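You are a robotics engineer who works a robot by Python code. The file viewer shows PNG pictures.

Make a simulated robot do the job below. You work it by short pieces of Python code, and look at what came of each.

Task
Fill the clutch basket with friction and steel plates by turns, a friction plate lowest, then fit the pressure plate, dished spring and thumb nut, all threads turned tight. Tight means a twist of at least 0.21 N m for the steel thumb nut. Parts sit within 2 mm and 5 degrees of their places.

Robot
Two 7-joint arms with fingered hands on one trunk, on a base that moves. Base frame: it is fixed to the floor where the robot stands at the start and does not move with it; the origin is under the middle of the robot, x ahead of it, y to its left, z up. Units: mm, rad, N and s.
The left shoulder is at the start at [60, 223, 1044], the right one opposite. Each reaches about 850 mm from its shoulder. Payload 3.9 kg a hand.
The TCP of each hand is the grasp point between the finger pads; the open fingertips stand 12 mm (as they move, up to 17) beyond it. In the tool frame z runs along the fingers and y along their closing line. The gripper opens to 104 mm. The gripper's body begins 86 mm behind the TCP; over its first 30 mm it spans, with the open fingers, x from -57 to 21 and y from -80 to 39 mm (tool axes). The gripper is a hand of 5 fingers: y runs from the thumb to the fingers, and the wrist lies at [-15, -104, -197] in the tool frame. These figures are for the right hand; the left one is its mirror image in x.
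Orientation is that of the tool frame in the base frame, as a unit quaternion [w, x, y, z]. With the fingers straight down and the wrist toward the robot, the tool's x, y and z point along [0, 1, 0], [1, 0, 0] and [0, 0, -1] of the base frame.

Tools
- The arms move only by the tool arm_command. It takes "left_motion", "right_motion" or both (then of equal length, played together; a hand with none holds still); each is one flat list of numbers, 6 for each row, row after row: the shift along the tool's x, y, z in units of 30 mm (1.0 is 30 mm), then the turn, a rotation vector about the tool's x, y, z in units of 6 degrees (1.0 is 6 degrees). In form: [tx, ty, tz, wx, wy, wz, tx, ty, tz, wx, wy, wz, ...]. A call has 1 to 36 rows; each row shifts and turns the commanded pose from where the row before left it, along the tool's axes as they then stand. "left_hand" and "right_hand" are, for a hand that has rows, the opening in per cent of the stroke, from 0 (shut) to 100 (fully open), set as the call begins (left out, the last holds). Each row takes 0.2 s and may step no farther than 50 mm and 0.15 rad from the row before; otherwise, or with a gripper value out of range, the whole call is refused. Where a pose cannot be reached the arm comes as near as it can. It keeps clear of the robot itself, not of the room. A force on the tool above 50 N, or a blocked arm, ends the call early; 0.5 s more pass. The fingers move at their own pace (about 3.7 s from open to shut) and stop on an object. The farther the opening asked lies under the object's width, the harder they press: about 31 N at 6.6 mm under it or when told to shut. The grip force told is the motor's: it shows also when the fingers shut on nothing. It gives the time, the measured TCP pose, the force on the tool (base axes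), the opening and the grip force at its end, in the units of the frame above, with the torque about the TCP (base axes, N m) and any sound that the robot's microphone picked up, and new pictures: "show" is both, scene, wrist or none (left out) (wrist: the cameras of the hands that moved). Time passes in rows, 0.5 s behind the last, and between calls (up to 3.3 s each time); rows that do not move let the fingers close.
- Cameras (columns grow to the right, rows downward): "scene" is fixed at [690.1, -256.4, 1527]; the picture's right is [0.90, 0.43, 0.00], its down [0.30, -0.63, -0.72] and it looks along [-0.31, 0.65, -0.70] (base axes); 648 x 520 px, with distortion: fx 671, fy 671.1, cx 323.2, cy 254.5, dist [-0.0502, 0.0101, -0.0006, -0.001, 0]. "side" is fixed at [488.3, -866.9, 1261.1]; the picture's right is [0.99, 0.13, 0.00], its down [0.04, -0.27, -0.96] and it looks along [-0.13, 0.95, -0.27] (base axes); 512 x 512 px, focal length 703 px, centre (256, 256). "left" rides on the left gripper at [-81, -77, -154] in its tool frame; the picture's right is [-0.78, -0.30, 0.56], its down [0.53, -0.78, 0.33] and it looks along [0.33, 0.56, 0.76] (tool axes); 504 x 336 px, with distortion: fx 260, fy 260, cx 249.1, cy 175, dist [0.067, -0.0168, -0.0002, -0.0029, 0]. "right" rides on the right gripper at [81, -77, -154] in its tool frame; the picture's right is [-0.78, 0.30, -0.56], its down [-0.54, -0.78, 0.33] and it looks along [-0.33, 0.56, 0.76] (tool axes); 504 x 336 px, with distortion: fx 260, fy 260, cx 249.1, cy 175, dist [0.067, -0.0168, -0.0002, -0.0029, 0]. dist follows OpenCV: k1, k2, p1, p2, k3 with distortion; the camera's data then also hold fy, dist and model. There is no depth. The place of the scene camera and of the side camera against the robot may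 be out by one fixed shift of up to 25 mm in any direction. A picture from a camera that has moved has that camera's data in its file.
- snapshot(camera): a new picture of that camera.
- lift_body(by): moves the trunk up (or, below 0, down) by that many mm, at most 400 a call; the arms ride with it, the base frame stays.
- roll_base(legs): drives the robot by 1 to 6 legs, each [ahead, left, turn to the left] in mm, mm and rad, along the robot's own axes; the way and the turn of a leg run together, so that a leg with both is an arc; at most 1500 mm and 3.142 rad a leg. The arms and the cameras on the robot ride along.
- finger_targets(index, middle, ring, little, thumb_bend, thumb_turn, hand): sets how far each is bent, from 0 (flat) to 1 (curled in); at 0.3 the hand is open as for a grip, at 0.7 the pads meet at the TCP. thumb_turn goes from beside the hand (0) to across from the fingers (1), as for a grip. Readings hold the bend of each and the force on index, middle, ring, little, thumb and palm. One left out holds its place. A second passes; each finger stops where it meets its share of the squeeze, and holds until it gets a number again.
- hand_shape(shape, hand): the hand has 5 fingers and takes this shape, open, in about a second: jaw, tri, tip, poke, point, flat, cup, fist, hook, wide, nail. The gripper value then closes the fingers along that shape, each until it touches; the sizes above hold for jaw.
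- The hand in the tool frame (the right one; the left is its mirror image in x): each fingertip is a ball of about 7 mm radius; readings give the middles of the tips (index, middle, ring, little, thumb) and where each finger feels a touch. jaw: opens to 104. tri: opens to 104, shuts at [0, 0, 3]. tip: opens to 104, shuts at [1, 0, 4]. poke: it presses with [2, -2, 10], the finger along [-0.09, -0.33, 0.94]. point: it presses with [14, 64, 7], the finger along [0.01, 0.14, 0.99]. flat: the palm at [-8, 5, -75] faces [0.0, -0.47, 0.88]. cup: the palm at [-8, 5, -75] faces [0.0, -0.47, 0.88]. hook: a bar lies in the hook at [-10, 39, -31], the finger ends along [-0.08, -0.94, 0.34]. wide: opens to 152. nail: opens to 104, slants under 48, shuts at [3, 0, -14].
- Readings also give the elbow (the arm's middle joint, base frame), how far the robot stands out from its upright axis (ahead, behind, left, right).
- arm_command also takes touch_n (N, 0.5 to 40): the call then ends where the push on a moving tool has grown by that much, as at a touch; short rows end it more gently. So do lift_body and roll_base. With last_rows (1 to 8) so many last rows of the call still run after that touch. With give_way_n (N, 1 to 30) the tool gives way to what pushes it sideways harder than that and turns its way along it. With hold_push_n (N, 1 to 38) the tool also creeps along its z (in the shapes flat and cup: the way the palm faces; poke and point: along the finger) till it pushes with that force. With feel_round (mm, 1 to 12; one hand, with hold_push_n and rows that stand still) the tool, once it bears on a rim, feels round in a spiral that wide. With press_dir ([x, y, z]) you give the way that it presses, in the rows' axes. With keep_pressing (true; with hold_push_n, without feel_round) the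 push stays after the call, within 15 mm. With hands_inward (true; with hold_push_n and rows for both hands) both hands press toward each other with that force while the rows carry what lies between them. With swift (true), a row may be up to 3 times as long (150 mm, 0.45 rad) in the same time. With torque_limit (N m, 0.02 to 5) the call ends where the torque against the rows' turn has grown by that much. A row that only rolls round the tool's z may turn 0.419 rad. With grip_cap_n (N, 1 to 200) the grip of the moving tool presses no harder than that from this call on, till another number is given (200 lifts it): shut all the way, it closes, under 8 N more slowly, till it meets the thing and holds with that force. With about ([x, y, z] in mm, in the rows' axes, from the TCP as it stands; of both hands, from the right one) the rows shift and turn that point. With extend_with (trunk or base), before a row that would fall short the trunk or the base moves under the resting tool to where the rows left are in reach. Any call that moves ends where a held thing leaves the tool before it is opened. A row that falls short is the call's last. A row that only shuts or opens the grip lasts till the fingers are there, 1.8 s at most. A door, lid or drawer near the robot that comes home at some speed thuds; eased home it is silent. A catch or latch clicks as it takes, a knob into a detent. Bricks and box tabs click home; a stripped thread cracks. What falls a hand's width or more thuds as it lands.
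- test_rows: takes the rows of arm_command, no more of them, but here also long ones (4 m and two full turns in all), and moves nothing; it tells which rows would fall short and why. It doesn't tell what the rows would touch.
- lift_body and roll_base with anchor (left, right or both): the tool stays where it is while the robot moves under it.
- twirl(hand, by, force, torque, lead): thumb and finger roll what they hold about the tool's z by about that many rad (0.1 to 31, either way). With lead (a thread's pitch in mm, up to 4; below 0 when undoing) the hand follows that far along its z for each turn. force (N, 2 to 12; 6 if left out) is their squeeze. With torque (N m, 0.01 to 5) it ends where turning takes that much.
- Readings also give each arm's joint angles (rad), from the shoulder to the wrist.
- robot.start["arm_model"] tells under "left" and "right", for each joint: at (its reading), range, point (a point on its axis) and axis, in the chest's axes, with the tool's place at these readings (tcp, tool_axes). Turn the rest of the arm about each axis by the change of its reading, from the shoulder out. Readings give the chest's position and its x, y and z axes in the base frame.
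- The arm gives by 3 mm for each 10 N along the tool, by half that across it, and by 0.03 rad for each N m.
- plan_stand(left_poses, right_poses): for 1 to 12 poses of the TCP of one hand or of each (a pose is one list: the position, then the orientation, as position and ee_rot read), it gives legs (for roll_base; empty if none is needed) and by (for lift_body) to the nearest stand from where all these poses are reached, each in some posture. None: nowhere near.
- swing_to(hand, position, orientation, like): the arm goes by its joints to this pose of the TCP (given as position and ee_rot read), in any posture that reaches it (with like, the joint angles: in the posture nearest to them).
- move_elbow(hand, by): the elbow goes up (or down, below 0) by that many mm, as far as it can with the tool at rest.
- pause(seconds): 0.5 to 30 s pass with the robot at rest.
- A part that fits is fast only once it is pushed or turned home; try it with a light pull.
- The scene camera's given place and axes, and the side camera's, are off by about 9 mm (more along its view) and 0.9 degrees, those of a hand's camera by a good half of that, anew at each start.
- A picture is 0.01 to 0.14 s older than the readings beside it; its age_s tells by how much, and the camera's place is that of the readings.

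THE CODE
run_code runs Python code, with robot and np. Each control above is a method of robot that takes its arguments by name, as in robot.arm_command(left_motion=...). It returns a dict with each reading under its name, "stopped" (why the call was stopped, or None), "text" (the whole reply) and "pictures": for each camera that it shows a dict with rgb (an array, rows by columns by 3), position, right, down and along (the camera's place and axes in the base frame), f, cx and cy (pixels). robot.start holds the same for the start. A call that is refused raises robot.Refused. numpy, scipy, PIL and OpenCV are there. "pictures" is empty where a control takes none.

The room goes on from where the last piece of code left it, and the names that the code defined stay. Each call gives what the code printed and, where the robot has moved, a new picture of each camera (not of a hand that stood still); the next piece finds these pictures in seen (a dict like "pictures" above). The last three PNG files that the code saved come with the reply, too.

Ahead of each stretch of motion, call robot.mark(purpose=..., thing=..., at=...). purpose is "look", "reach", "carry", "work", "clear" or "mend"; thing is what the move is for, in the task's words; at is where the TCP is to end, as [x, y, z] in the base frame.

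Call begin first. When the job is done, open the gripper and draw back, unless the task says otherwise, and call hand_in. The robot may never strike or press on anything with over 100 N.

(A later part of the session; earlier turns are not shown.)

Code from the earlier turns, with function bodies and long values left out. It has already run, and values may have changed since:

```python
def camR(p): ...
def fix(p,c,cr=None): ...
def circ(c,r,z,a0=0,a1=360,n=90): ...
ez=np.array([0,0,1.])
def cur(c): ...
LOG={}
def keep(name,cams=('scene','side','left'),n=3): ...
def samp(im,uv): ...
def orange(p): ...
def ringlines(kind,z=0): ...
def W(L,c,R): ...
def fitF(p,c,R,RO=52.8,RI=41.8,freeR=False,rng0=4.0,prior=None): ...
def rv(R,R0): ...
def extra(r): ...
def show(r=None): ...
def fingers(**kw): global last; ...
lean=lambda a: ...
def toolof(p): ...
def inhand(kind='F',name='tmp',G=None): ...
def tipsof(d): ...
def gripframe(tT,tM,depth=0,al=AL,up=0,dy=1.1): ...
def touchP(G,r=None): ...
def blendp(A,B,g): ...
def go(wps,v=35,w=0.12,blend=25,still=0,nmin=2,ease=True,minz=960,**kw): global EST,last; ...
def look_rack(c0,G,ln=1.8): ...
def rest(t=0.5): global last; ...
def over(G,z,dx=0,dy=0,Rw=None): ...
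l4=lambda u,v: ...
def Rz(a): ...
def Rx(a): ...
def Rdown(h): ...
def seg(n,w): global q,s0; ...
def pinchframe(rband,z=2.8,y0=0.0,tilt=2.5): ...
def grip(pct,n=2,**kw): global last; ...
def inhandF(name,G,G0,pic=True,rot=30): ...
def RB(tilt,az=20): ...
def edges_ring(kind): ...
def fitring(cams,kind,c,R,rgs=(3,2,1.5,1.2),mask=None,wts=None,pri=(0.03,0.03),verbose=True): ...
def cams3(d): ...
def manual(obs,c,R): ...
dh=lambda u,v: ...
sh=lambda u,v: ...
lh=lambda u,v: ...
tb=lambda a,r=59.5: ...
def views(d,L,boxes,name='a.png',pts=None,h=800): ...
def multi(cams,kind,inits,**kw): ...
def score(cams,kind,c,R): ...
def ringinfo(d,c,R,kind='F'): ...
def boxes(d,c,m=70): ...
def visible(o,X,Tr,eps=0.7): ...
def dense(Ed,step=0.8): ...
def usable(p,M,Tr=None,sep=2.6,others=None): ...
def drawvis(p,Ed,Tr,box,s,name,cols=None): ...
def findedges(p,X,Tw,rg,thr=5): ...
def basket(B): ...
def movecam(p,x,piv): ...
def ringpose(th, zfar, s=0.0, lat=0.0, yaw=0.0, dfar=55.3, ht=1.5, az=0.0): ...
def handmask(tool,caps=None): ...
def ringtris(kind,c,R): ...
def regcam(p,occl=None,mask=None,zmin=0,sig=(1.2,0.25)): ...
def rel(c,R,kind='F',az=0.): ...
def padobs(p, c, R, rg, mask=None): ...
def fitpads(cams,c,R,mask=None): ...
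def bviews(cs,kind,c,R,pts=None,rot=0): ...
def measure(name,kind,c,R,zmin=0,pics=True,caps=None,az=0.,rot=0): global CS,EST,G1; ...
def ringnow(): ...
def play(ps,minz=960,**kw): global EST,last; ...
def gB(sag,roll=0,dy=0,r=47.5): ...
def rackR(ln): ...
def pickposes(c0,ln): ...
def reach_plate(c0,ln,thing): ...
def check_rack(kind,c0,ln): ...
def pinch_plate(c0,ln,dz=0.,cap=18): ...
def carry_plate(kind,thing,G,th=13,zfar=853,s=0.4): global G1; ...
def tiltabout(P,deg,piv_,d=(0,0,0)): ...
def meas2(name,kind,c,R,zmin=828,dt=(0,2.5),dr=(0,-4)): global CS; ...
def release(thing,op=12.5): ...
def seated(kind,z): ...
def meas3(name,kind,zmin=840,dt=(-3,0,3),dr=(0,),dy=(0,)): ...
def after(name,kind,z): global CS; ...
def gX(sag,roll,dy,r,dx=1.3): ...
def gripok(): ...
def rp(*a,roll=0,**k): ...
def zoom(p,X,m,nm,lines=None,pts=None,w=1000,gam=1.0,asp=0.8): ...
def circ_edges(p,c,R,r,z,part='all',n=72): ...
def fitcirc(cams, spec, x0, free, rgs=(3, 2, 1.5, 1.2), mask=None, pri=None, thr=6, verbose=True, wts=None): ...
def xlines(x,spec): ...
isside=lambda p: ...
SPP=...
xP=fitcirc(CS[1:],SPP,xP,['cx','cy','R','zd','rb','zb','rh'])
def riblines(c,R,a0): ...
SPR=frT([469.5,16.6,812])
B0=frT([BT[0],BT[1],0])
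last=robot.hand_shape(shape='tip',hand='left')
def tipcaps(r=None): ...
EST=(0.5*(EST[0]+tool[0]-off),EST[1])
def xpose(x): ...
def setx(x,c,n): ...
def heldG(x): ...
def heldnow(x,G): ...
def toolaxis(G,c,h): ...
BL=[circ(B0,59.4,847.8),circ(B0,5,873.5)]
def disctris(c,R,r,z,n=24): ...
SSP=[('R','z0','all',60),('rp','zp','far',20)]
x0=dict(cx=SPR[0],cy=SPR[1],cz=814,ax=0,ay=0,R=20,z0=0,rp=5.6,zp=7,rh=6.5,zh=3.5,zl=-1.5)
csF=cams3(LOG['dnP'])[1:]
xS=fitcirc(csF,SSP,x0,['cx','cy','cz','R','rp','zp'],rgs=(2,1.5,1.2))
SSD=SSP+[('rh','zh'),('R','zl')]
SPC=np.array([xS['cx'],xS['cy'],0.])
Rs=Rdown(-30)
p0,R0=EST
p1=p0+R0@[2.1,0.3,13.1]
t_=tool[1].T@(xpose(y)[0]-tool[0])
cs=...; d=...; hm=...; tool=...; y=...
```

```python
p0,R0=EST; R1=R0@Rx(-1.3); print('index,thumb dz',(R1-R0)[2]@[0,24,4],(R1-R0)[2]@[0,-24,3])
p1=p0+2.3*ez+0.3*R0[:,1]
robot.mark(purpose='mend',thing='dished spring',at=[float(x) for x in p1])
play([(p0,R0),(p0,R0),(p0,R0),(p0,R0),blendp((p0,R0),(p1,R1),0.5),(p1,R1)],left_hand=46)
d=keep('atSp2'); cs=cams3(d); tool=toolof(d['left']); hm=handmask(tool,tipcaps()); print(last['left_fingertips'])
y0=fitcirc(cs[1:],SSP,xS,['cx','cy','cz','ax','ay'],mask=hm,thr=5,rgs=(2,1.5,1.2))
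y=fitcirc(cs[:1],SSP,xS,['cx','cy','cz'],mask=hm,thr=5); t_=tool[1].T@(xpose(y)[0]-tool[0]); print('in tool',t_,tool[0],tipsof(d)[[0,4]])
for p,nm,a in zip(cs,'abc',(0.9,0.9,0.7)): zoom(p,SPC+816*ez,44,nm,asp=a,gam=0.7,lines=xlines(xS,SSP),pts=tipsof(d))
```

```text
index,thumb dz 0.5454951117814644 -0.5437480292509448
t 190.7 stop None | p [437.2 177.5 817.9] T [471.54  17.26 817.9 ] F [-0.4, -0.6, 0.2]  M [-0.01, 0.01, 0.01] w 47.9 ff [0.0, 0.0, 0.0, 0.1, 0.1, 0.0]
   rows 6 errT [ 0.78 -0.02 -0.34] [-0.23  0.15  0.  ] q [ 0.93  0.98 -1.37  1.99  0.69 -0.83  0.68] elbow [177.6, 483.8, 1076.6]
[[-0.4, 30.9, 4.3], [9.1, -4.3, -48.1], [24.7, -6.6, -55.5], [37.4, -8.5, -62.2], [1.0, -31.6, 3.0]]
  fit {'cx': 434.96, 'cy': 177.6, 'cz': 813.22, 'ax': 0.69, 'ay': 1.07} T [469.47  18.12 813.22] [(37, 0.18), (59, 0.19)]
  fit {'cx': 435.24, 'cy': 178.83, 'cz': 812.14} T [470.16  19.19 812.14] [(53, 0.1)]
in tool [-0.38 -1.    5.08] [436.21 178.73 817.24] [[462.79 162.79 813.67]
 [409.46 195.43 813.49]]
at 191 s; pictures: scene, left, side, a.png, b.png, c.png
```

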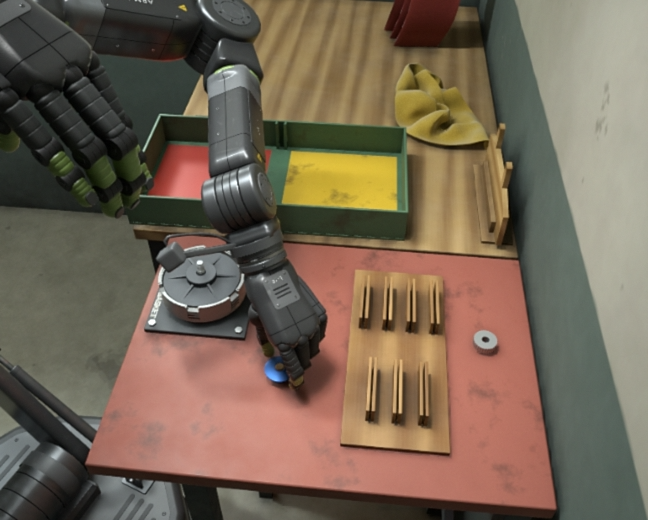

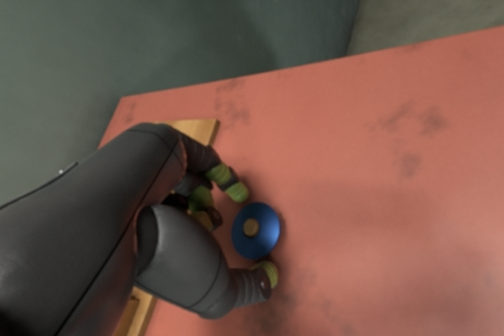

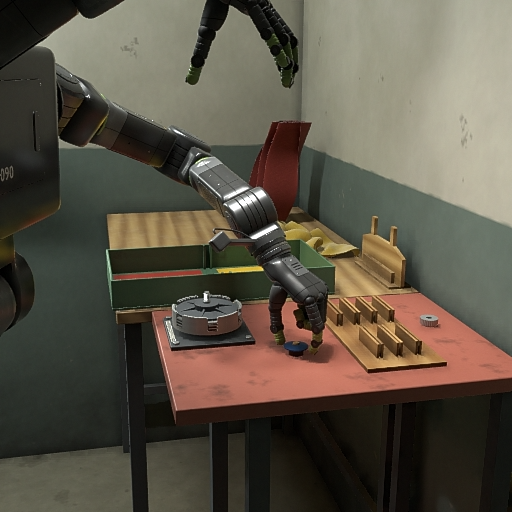

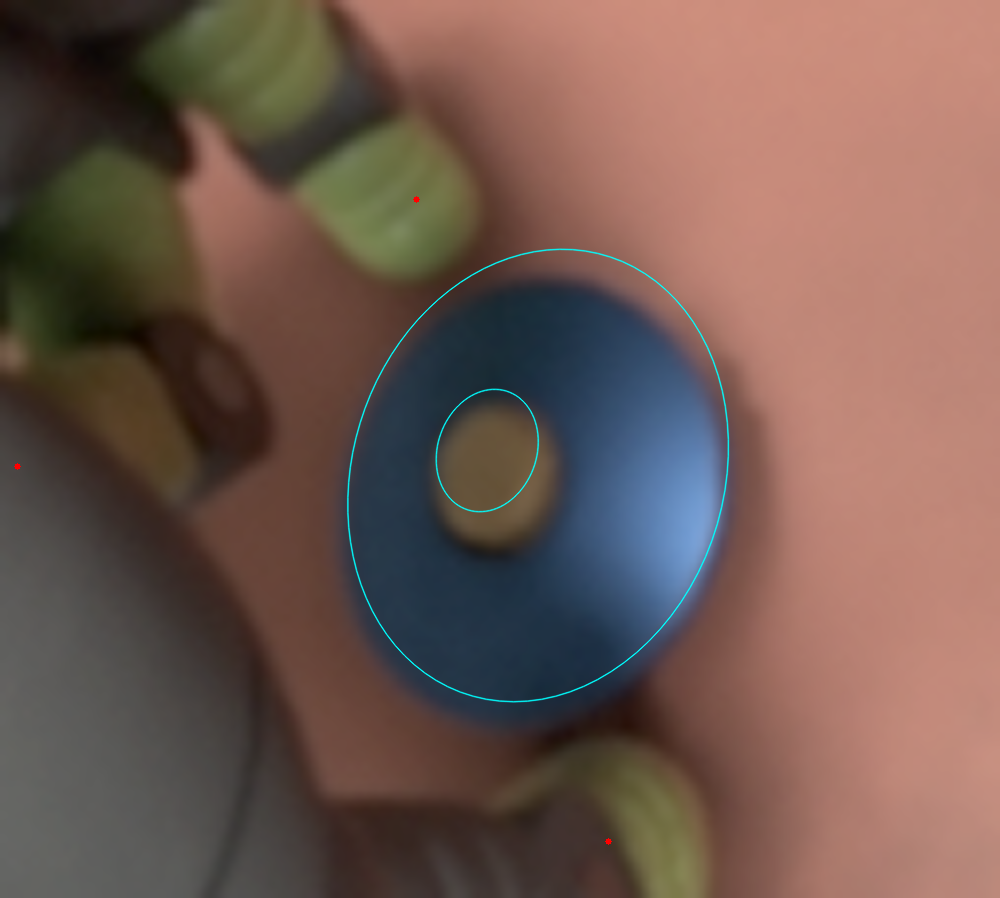

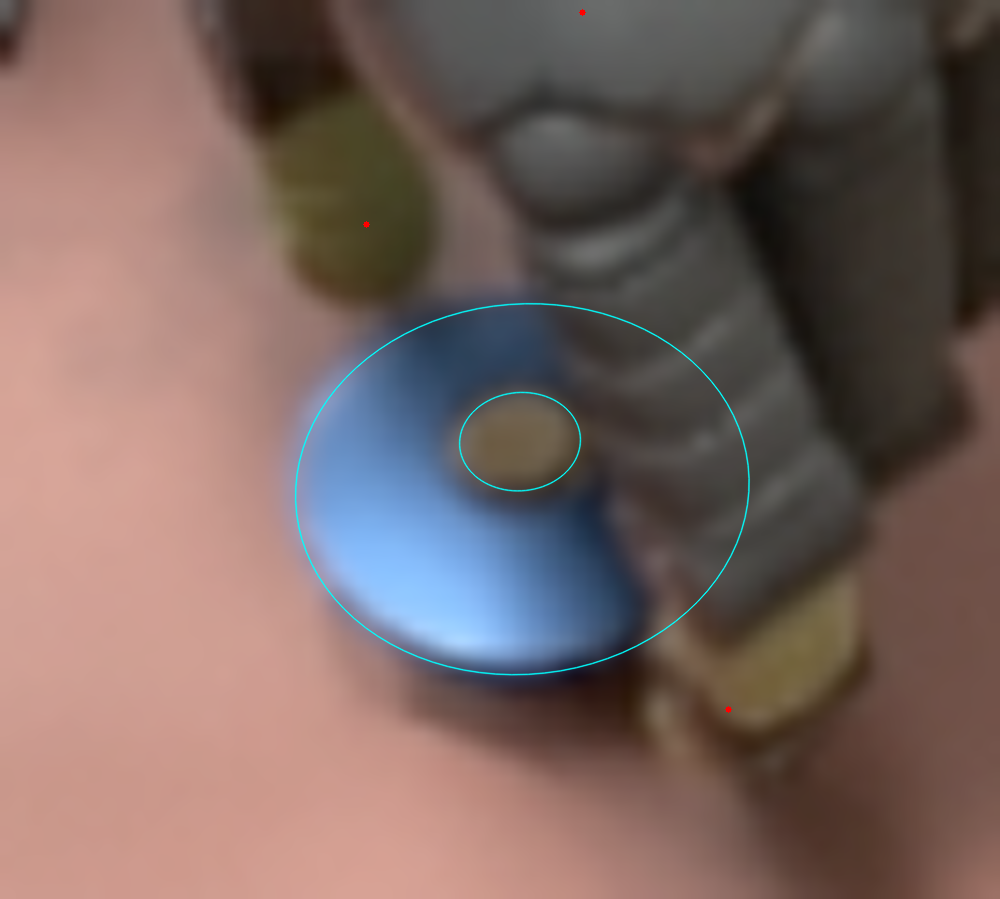

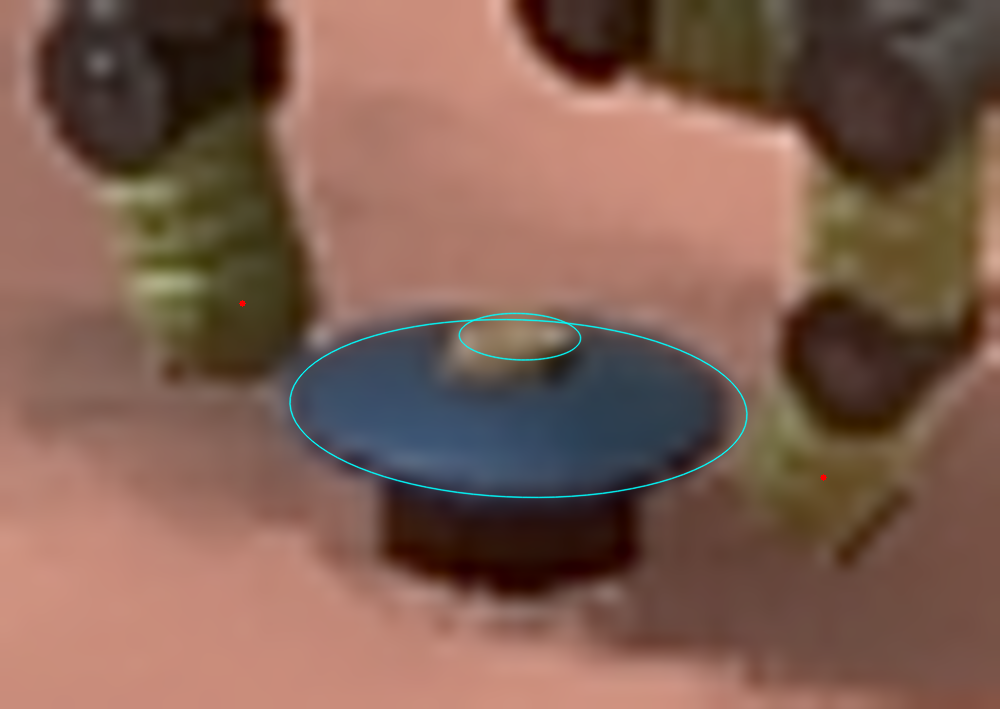

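```python
p0,R0=EST; p1=p0-0.5*R0[:,1]
play([(p1,R0)]*4,left_hand=29,grip_cap_n=5); print(last['left_fingertips'],last['left_finger_force'])
d=keep('gSp2'); cs=cams3(d); tool=toolof(d['left']); hm=handmask(tool,tipcaps())
y1=fitcirc(cs[1:],SSP[:1],y0,['cx','cy','cz','ax','ay'],mask=hm,thr=5,rgs=(2,1.5,1.2))
y=fitcirc(cs[:1],SSP[:1],y0,['cx','cy','cz'],mask=hm,thr=5); t_=tool[1].T@(xpose(y)[0]-tool[0]); print('in tool',t_,tool[0],tipsof(d)[[0,4]])
for p,nm,a in zip(cs,'abc',(0.9,0.9,0.7)): zoom(p,SPC+816*ez,44,nm,asp=a,gam=0.7,lines=xlines(y1,SSP[:1]),pts=tipsof(d))
```

```text
t 192.4 stop None | p [435.3 177.5 817. ] T [469.76  17.91 817.  ] F [0.3, -0.6, 0.0] [0.42, -0.23, -0.02] M [-0.02, -0.05, 0.0] w 33.5 ff [4.0, 0.0, 0.0, 0.1, 4.0, 0.0]
   >> left_touch: [[0.0, 17.9, 3.7], -, -, -, [-1.0, -19.0, 4.3]]
   rows 4 errT [-1.    0.25 -1.09] [-0.14  0.09  0.  ] q [ 0.93  0.98 -1.37  2.    0.69 -0.83  0.68] elbow [178.9, 485.3, 1076.9]
[[0.0, 22.8, 3.9], [8.8, -3.9, -54.7], [23.4, -7.1, -62.6], [36.3, -7.0, -67.1], [0.4, -24.6, 3.0]] 4.9
  fit {'cx': 434.03, 'cy': 178.35, 'cz': 812.78, 'ax': 1.64, 'ay': -0.76} T [468.86  19.15 812.78] [(22, 0.15), (34, 0.17)]
  fit {'cx': 434.13, 'cy': 177.52, 'cz': 814.9} T [468.66  18.33 814.9 ] [(32, 0.17)]
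in tool [-0.61 -1.66  2.83] [435.82 177.26 817.77] [[455.59 165.74 814.35]
 [414.81 189.92 814.24]]
at 192 s; pictures: scene, left, side, a.png, b.png, c.png
```

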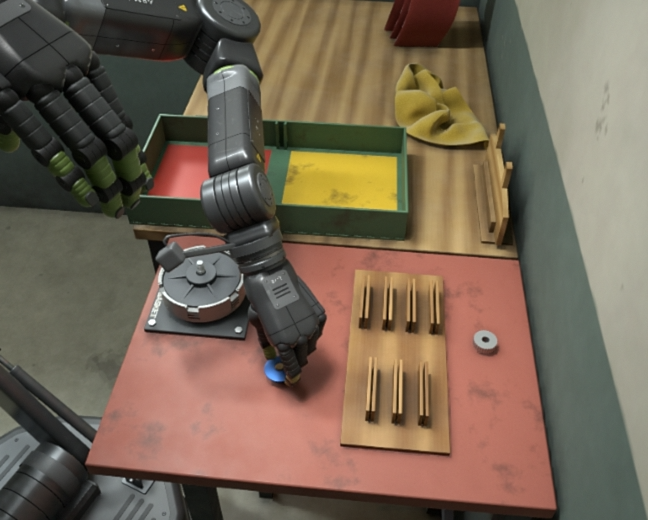

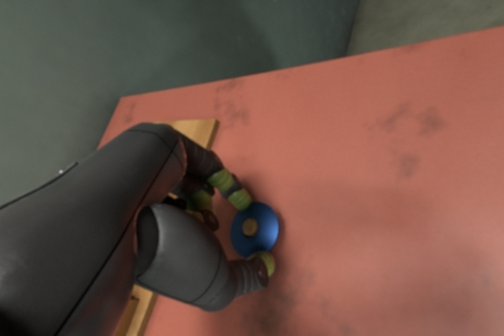

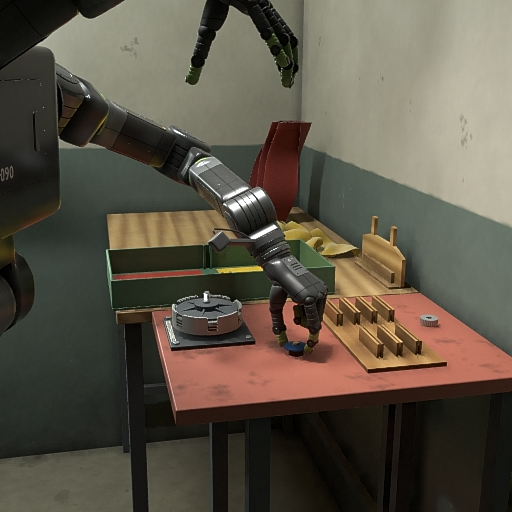

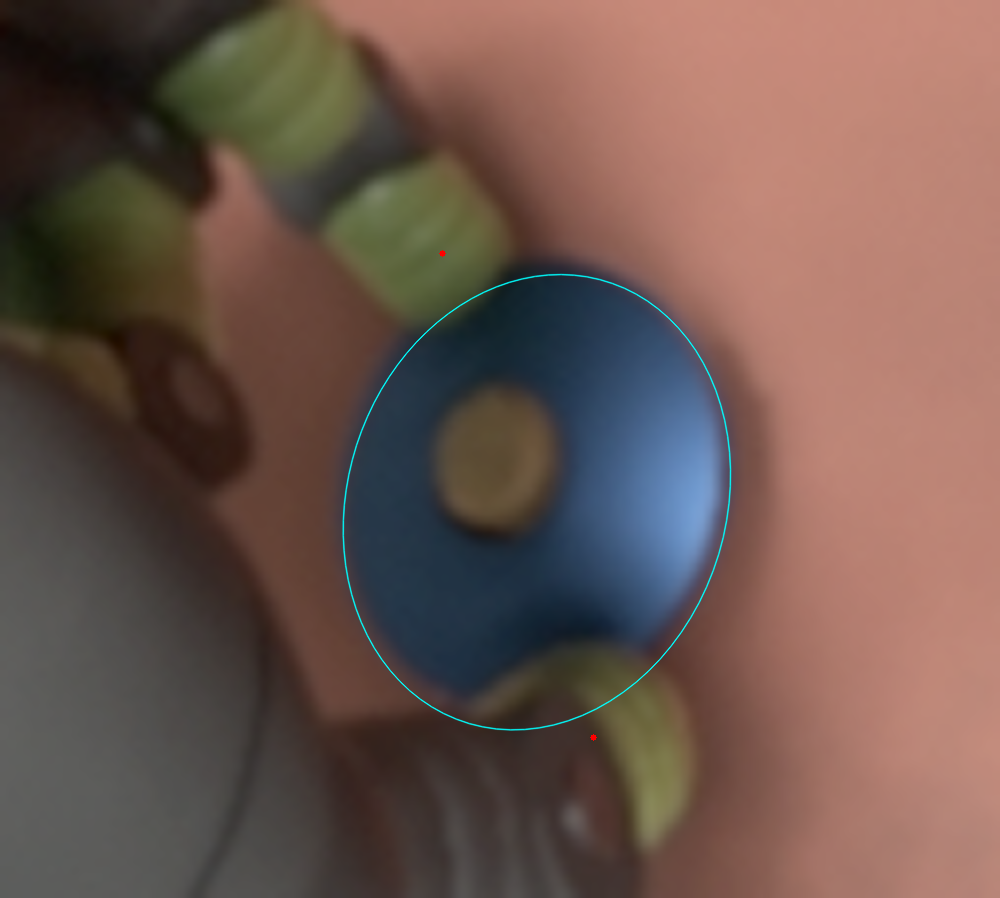

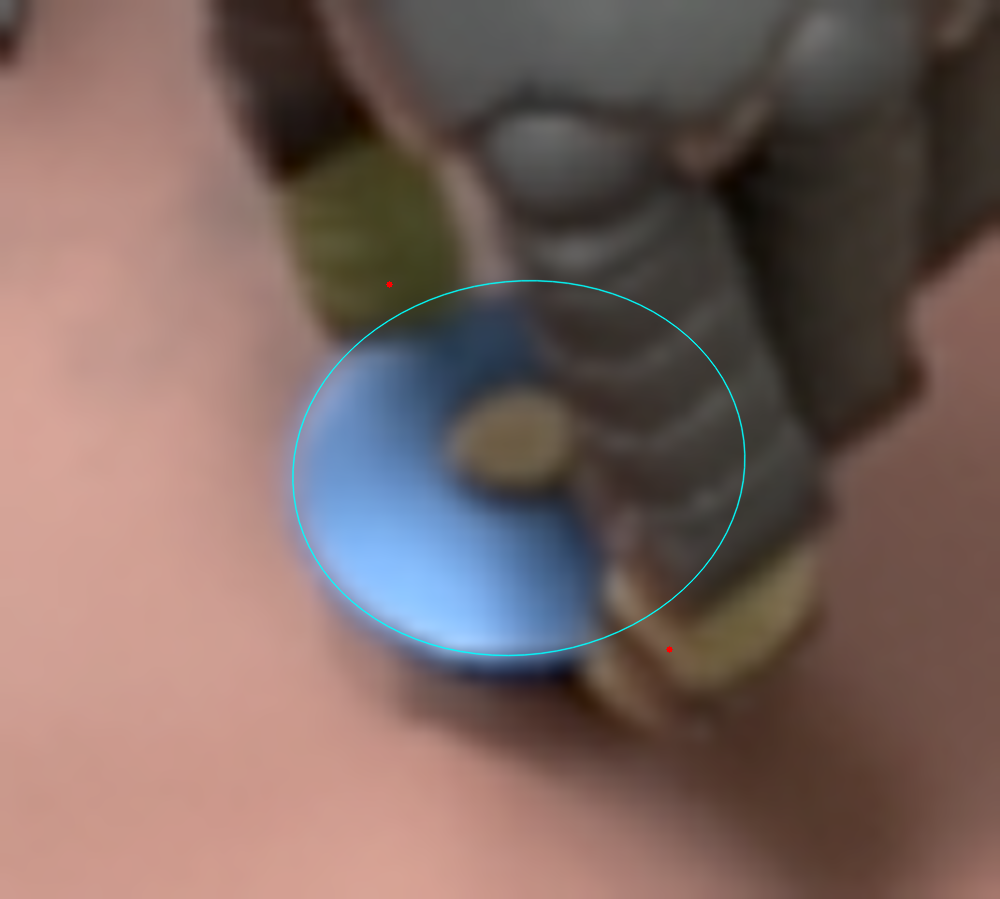

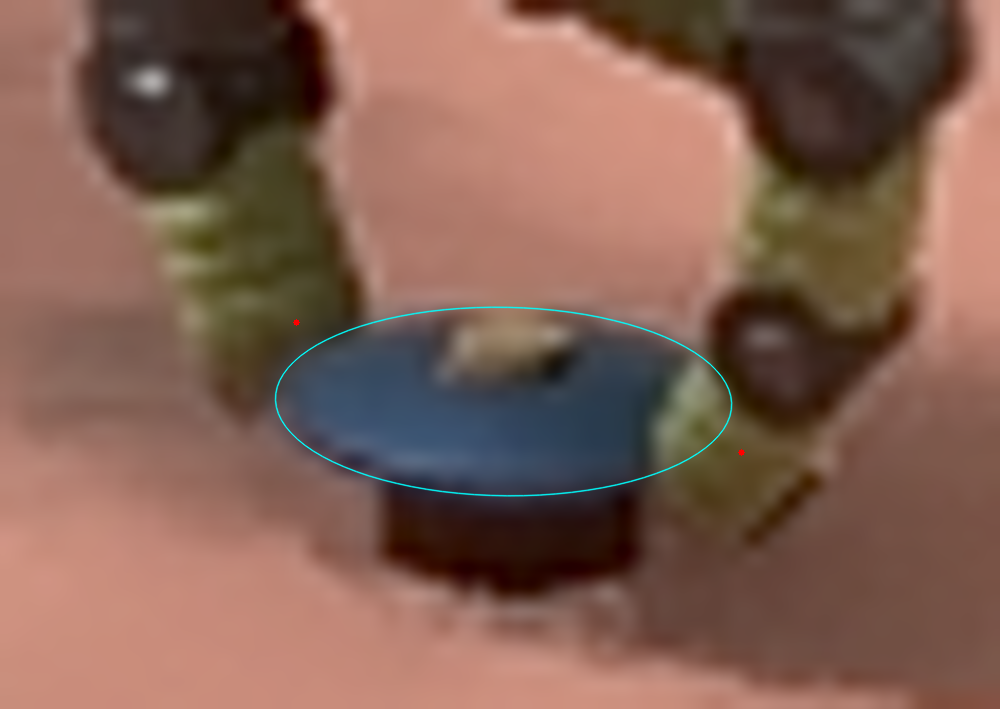

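```python
robot.mark(purpose='carry',thing='dished spring',at=[float(B0[0]),float(B0[1]),860.])
p0,R0=EST
play([(p0+0.4*R0[:,1]+1*ez,R0),(p0+0.7*R0[:,1]+3*ez,R0),(p0+0.8*R0[:,1]+5.5*ez,R0)]); print(last['left_fingertips'],last['left_finger_force'])
d=keep('lSp'); cs=cams3(d); tool=toolof(d['left']); hm=handmask(tool,tipcaps())
x1=setx(y0,xpose(y0)[0]+0.8*R0[:,1]+5.5*ez,ez)
y1=fitcirc(cs[1:],SSP[:1],x1,['cx','cy','cz','ax','ay'],mask=hm,thr=5,rgs=(2,1.5,1.2),pri={'ax':.3,'ay':.3})
y=fitcirc(cs[:1],SSP[:1],x1,['cx','cy','cz'],mask=hm,thr=5); t_=tool[1].T@(xpose(y)[0]-tool[0]); print('in tool',t_,tool[0])
for p,nm,a in zip(cs,'abc',(0.9,0.9,0.7)): zoom(p,SPC+820*ez,44,nm,asp=a,gam=0.7,lines=xlines(y1,SSP[:1]),pts=tipsof(d))
```

```text
t 193.5 stop None | p [435.7 177.4 822.9] T [470.1   17.68 822.9 ] F [-0.3, -0.1, -1.4]  M [-0.01, 0.01, -0.03] w 33.4 ff [4.0, 0.0, 0.0, 0.0, 3.9, 0.0]
   >> left_touch: [[0.2, 17.8, 4.1], -, -, -, [-0.6, -19.4, 3.4]]
   rows 3 errT [-0.77  0.54 -0.27] [-0.08  0.05  0.  ] q [ 0.94  0.98 -1.36  2.    0.7  -0.84  0.68] elbow [175.5, 484.3, 1076.3]
[[-1.0, 23.6, 4.0], [8.6, -3.3, -57.2], [24.9, -5.0, -64.1], [36.7, -5.9, -69.7], [0.4, -24.6, 3.0]] 4.8
  fit {'cx': 435.35, 'cy': 177.93, 'cz': 818.15, 'ax': 0.89, 'ay': -0.84} T [469.95  18.3  818.15] [(22, 0.07), (35, 0.08)]
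  fit {'cx': 434.69, 'cy': 178.17, 'cz': 820.7} T [469.41  18.76 820.7 ] [(33, 0.15)]
in tool [-1.12 -2.25  2.37] [437.15 178.04 823.11]
at 193 s; pictures: scene, left, side, a.png, b.png, c.png
```

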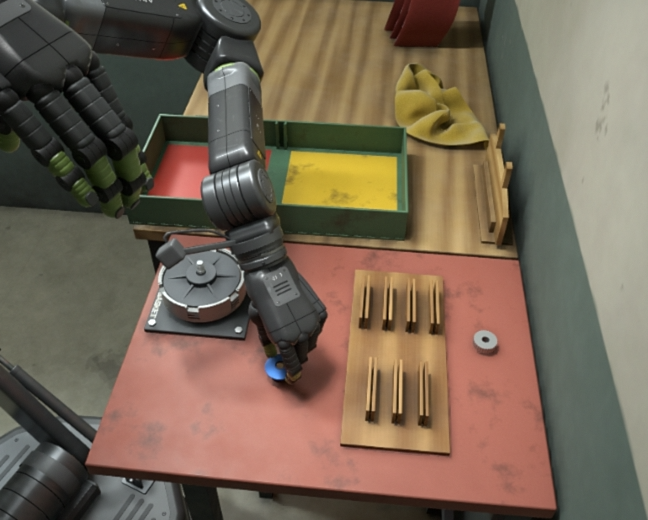

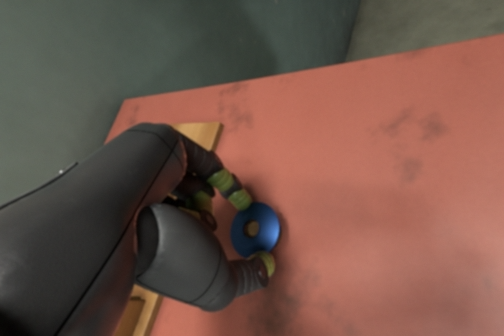

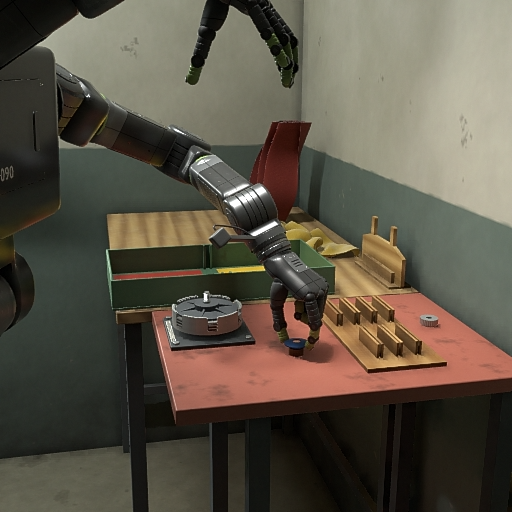

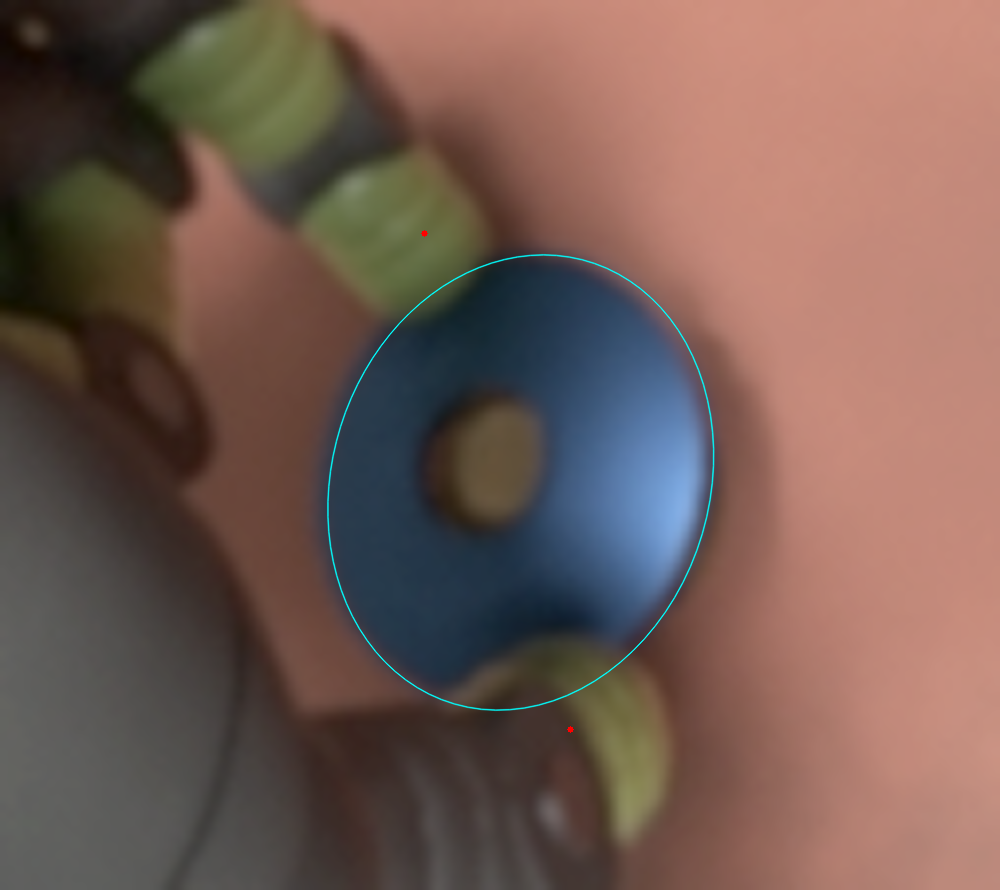

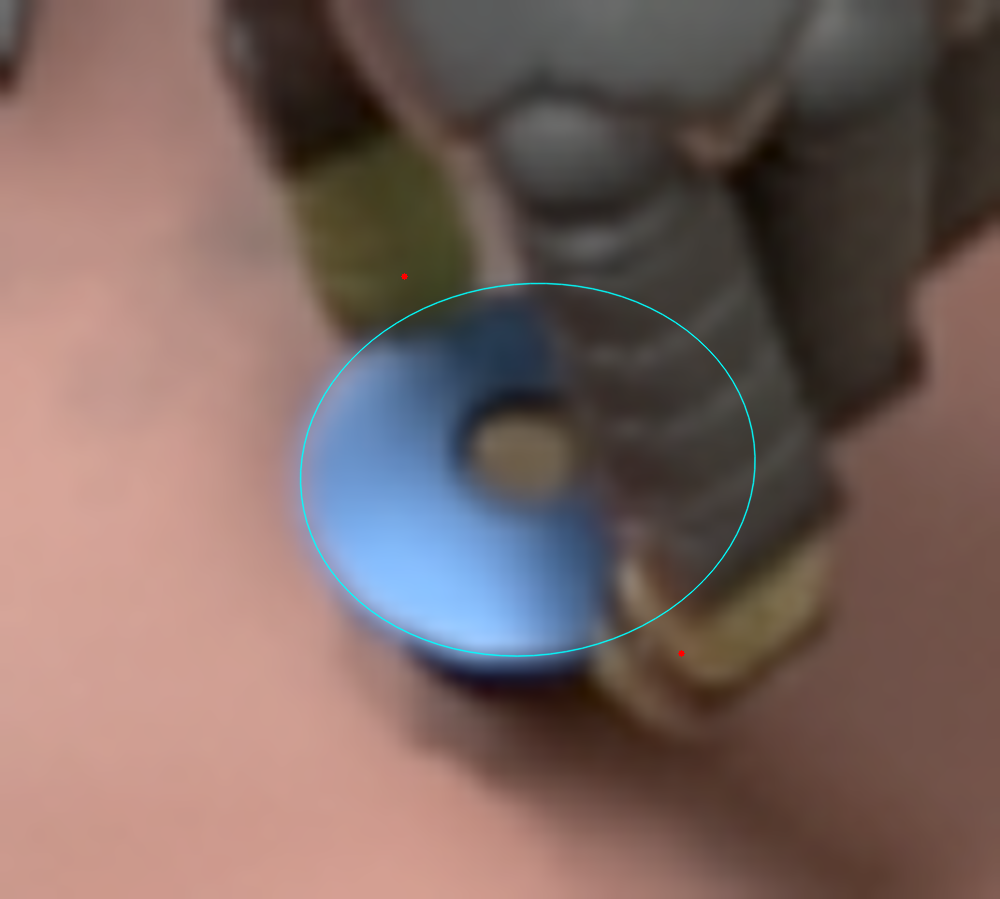

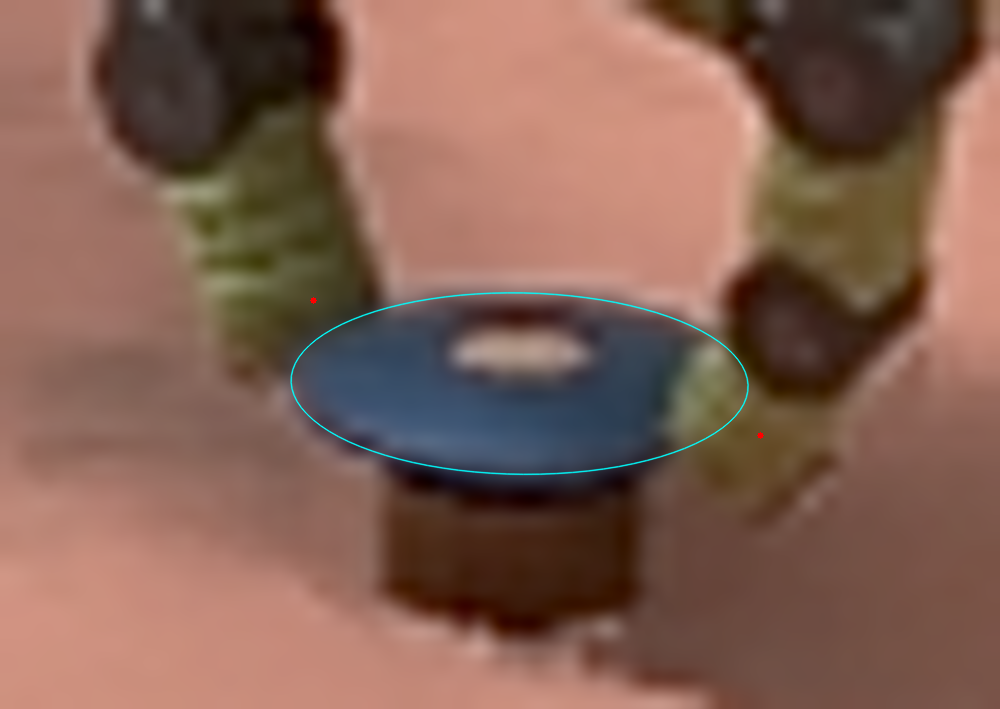

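```python
GS=(np.array([-0.4,-0.9,4.9]),EST[1].T@ez); BIAS=np.array([1.0,-1.4,1.3])
c0=EST[0]+EST[1]@GS[0]
go([toolaxis(GS,c0+16*ez,-30),toolaxis(GS,[385,198,872],-42),toolaxis(GS,B0+BIAS+[12,-5,887],-60),toolaxis(GS,B0+BIAS+878*ez,-62)],v=22,w=0.1,blend=16)
d=keep('hovSp2'); cs=cams3(d); tool=toolof(d['left']); hm=handmask(tool,tipcaps()); print(last['left_fingertips'])
x1=setx(xS,B0+878*ez,ez)
occ=np.r_[disctris(B0,np.eye(3),22,878),disctris(B0,np.eye(3),54,844.5)]
L2=regcam(cs[0],occ,hm,845); CS=[L2,cs[1],cs[2]]
for cams in (CS[1:],CS[:1],CS):
    y1=fitcirc(cams,SSP[:1],x1,['cx','cy','cz','ax','ay'],mask=hm,thr=5,rgs=(2.5,2,1.5,1.2),pri={'ax':.3,'ay':.3}); print('     off',xpose(y1)[0]-B0)
for p,nm,a in zip(CS,'abc',(0.9,0.9,0.7)): zoom(p,B0+872*ez,44,nm,asp=a,gam=0.7,lines=xlines(y1,[SSP[0],('rh','zh')])+BL,pts=tipsof(d))
```

```text
t 196.9 stop None | p [279.1 244.8 883.7] T [345.99 134.58 883.7 ] F [-0.3, 0.8, -0.1]  M [0.0, 0.03, -0.01] w 33.4 ff [4.1, 0.0, 0.1, 0.1, 3.8, 0.0]
   >> left_touch: [[0.0, 18.3, 4.6], -, -, -, [0.7, -19.4, 3.6]]
   rows 12 errT [ 0.18 -0.73 -0.52] [0.02 0.12 0.02] q [ 0.97  1.54 -1.42  2.36  1.44 -0.62 -0.35] elbow [42.6, 549.0, 1178.3] pred [  41.  550. 1183.]
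[[-1.0, 23.6, 4.0], [8.6, -3.3, -57.2], [24.9, -5.0, -64.1], [36.7, -5.9, -69.7], [0.4, -24.6, 3.0]]
  regcam n 55 med 0.14 shiftT [ 0.11  1.26 -1.53] [ 0.   -0.04  0.12]
  fit {'cx': 279.77, 'cy': 242.31, 'cz': 880.24, 'ax': 0.29, 'ay': 0.8} T [345.77 132.01 880.24] [(12, 0.16), (35, 0.15)]
     off [  2.83  -5.   880.24]
  fit {'cx': 275.65, 'cy': 247.32, 'cz': 883.37, 'ax': 1.61, 'ay': 0.48} T [343.62 138.13 883.37] [(35, 0.17)]
     off [ -1.29   0.01 883.37]
  fit {'cx': 278.17, 'cy': 246.16, 'cz': 879.4, 'ax': -0.18, 'ay': -1.32} T [345.58 136.18 879.4 ] [(32, 0.15), (11, 0.3), (33, 0.18)]
     off [  1.23  -1.15 879.4 ]
at 197 s; pictures: scene, left, side, a.png, b.png, c.png
```

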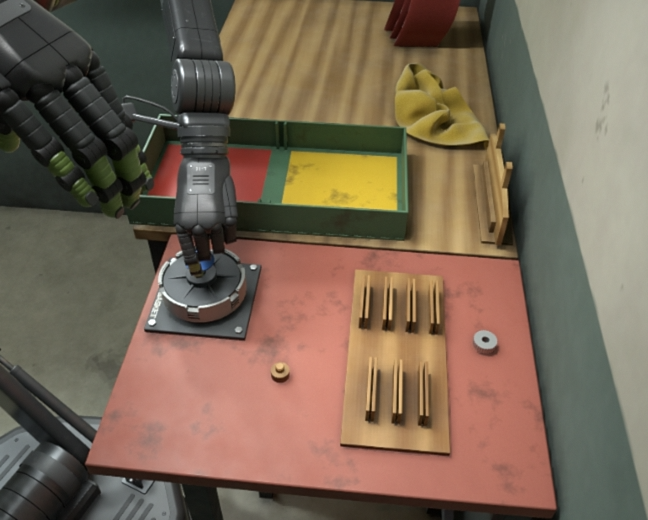

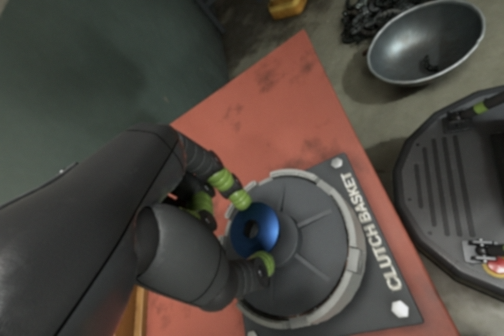

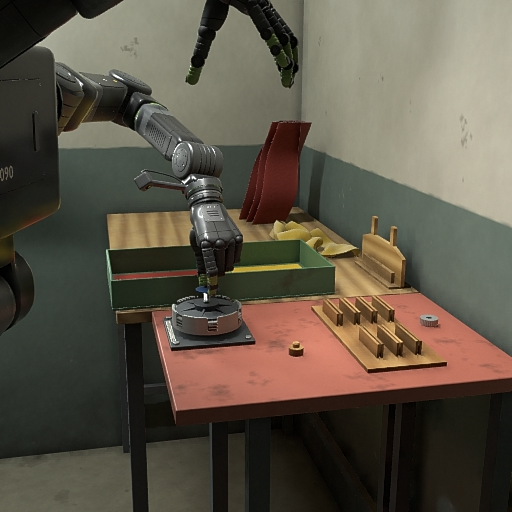

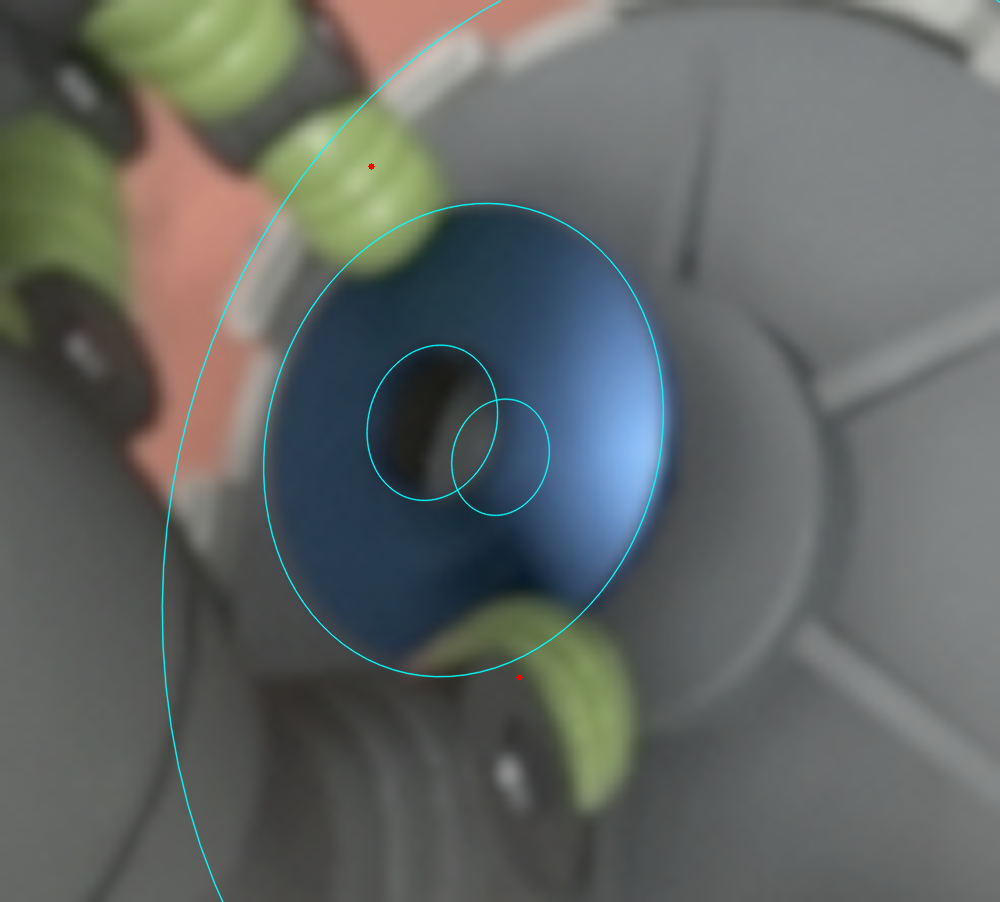

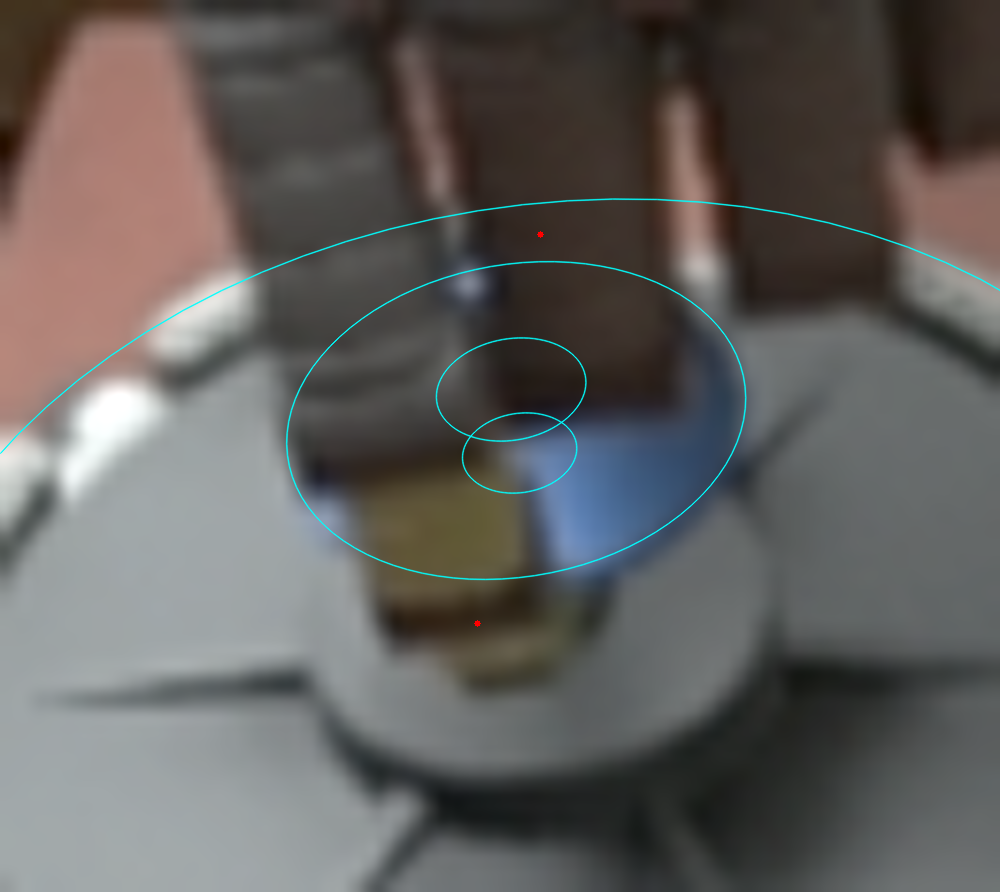

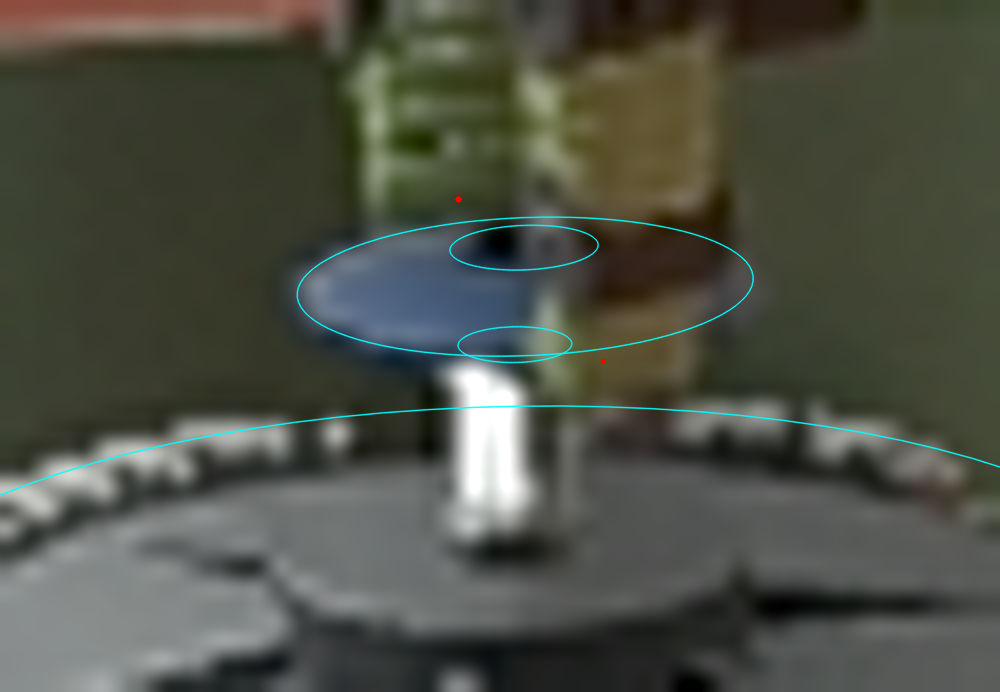

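```python
def regtool(d,L2):
    tool=toolof(d['left']); c0=fix(d['left'],'left'); Q=camR(L2)@camR(c0).T
    return L2['position']+Q@(tool[0]-c0['position']),Q@tool[1]
tr=regtool(d,L2); print('tool in basket frame',tr[0]-B0,'spring',tr[0]+tr[1]@GS[0]-B0)
zc=(tr[0]+tr[1]@GS[0])[2]
y=fitcirc([L2],SSP[:1],setx(xS,B0+zc*ez,ez),['cx','cy'],mask=hm,thr=5,rgs=(2,1.5,1.2)); print('  off',xpose(y)[0]-B0,'in tool',tr[1].T@(xpose(y)[0]-tr[0]))
for k in ('gSp2','lSp'):
    dd=LOG[k]; tl=toolof(dd['left']); yy=fitcirc(cams3(dd)[:1],SSP[:1],setx(xS,tl[0]+tl[1]@GS[0],ez),['cx','cy'],mask=handmask(tl,tipcaps(dd['r'])),thr=5,rgs=(2,1.5,1.2),verbose=False); print(k,tl[1].T@(xpose(yy)[0]-tl[0]))
# stud top from earlier pictures
cams=[]
for k in ('F2rel','S2rel','F3rel'):
    dd=LOG[k]; cams.append(regcam(cams3(dd)[0],None,handmask(toolof(dd['left'])),840))
dd=LOG['dnP']; cams.append(regcam(cams3(dd)[0],disctris(B0,np.eye(3),54,844.5),handmask(toolof(dd['left']),tipcaps(dd['r'])),845))
cams+=cams3(LOG['hovSp'])[1:]
xT=fitcirc(cams,[('r','z0','all',24)],dict(cx=B0[0],cy=B0[1],cz=873.5,ax=0,ay=0,r=4.3,z0=0),['cx','cy','cz','r'],rgs=(2,1.5,1.2)); print(xpose(xT)[0]-B0)
for p,nm in zip(cams[3:],'abc'): zoom(p,B0+864*ez,24,nm,asp=0.9,gam=0.7,w=800,lines=xlines(xT,[('r','z0')])+[circ(B0,6,857.5),circ(B0,20.9,853.9)])
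```

```text
tool in basket frame [  2.18  -2.24 882.67] spring [  1.43  -1.74 877.75]
  fit {'cx': 278.86, 'cy': 245.7} T [346.08 135.51 877.75] [(29, 0.17)]
  off [  1.93  -1.61 877.75] in tool [ 0.1  -0.78  4.9 ]
gSp2 [ 0.22 -0.59  4.9 ]
lSp [-0.16 -1.02  4.9 ]
  regcam n 61 med 0.14 shiftT [ 1.02  0.42 -1.05] [ 0.07 -0.14  0.04]
  regcam n 64 med 0.2 shiftT [-0.67 -0.08 -1.84] [-0.01 -0.35  0.03]
  regcam n 68 med 0.19 shiftT [ 0.75 -0.86 -0.92] [-0.04 -0.09  0.11]
  regcam n 54 med 0.16 shiftT [ 0.15 -0.33 -0.33] [0.08 0.25 0.1 ]
  fit {'cx': 276.51, 'cy': 247.51, 'cz': 872.96, 'r': 4.22} T [344.49 138.01 872.96] [(24, 0.08), (24, 0.12), (24, 0.08), (22, 0.23), (24, 0.08), (24, 0.31)]
[ -0.42   0.19 872.96]
at 197 s; pictures: a.png, b.png, c.png
```

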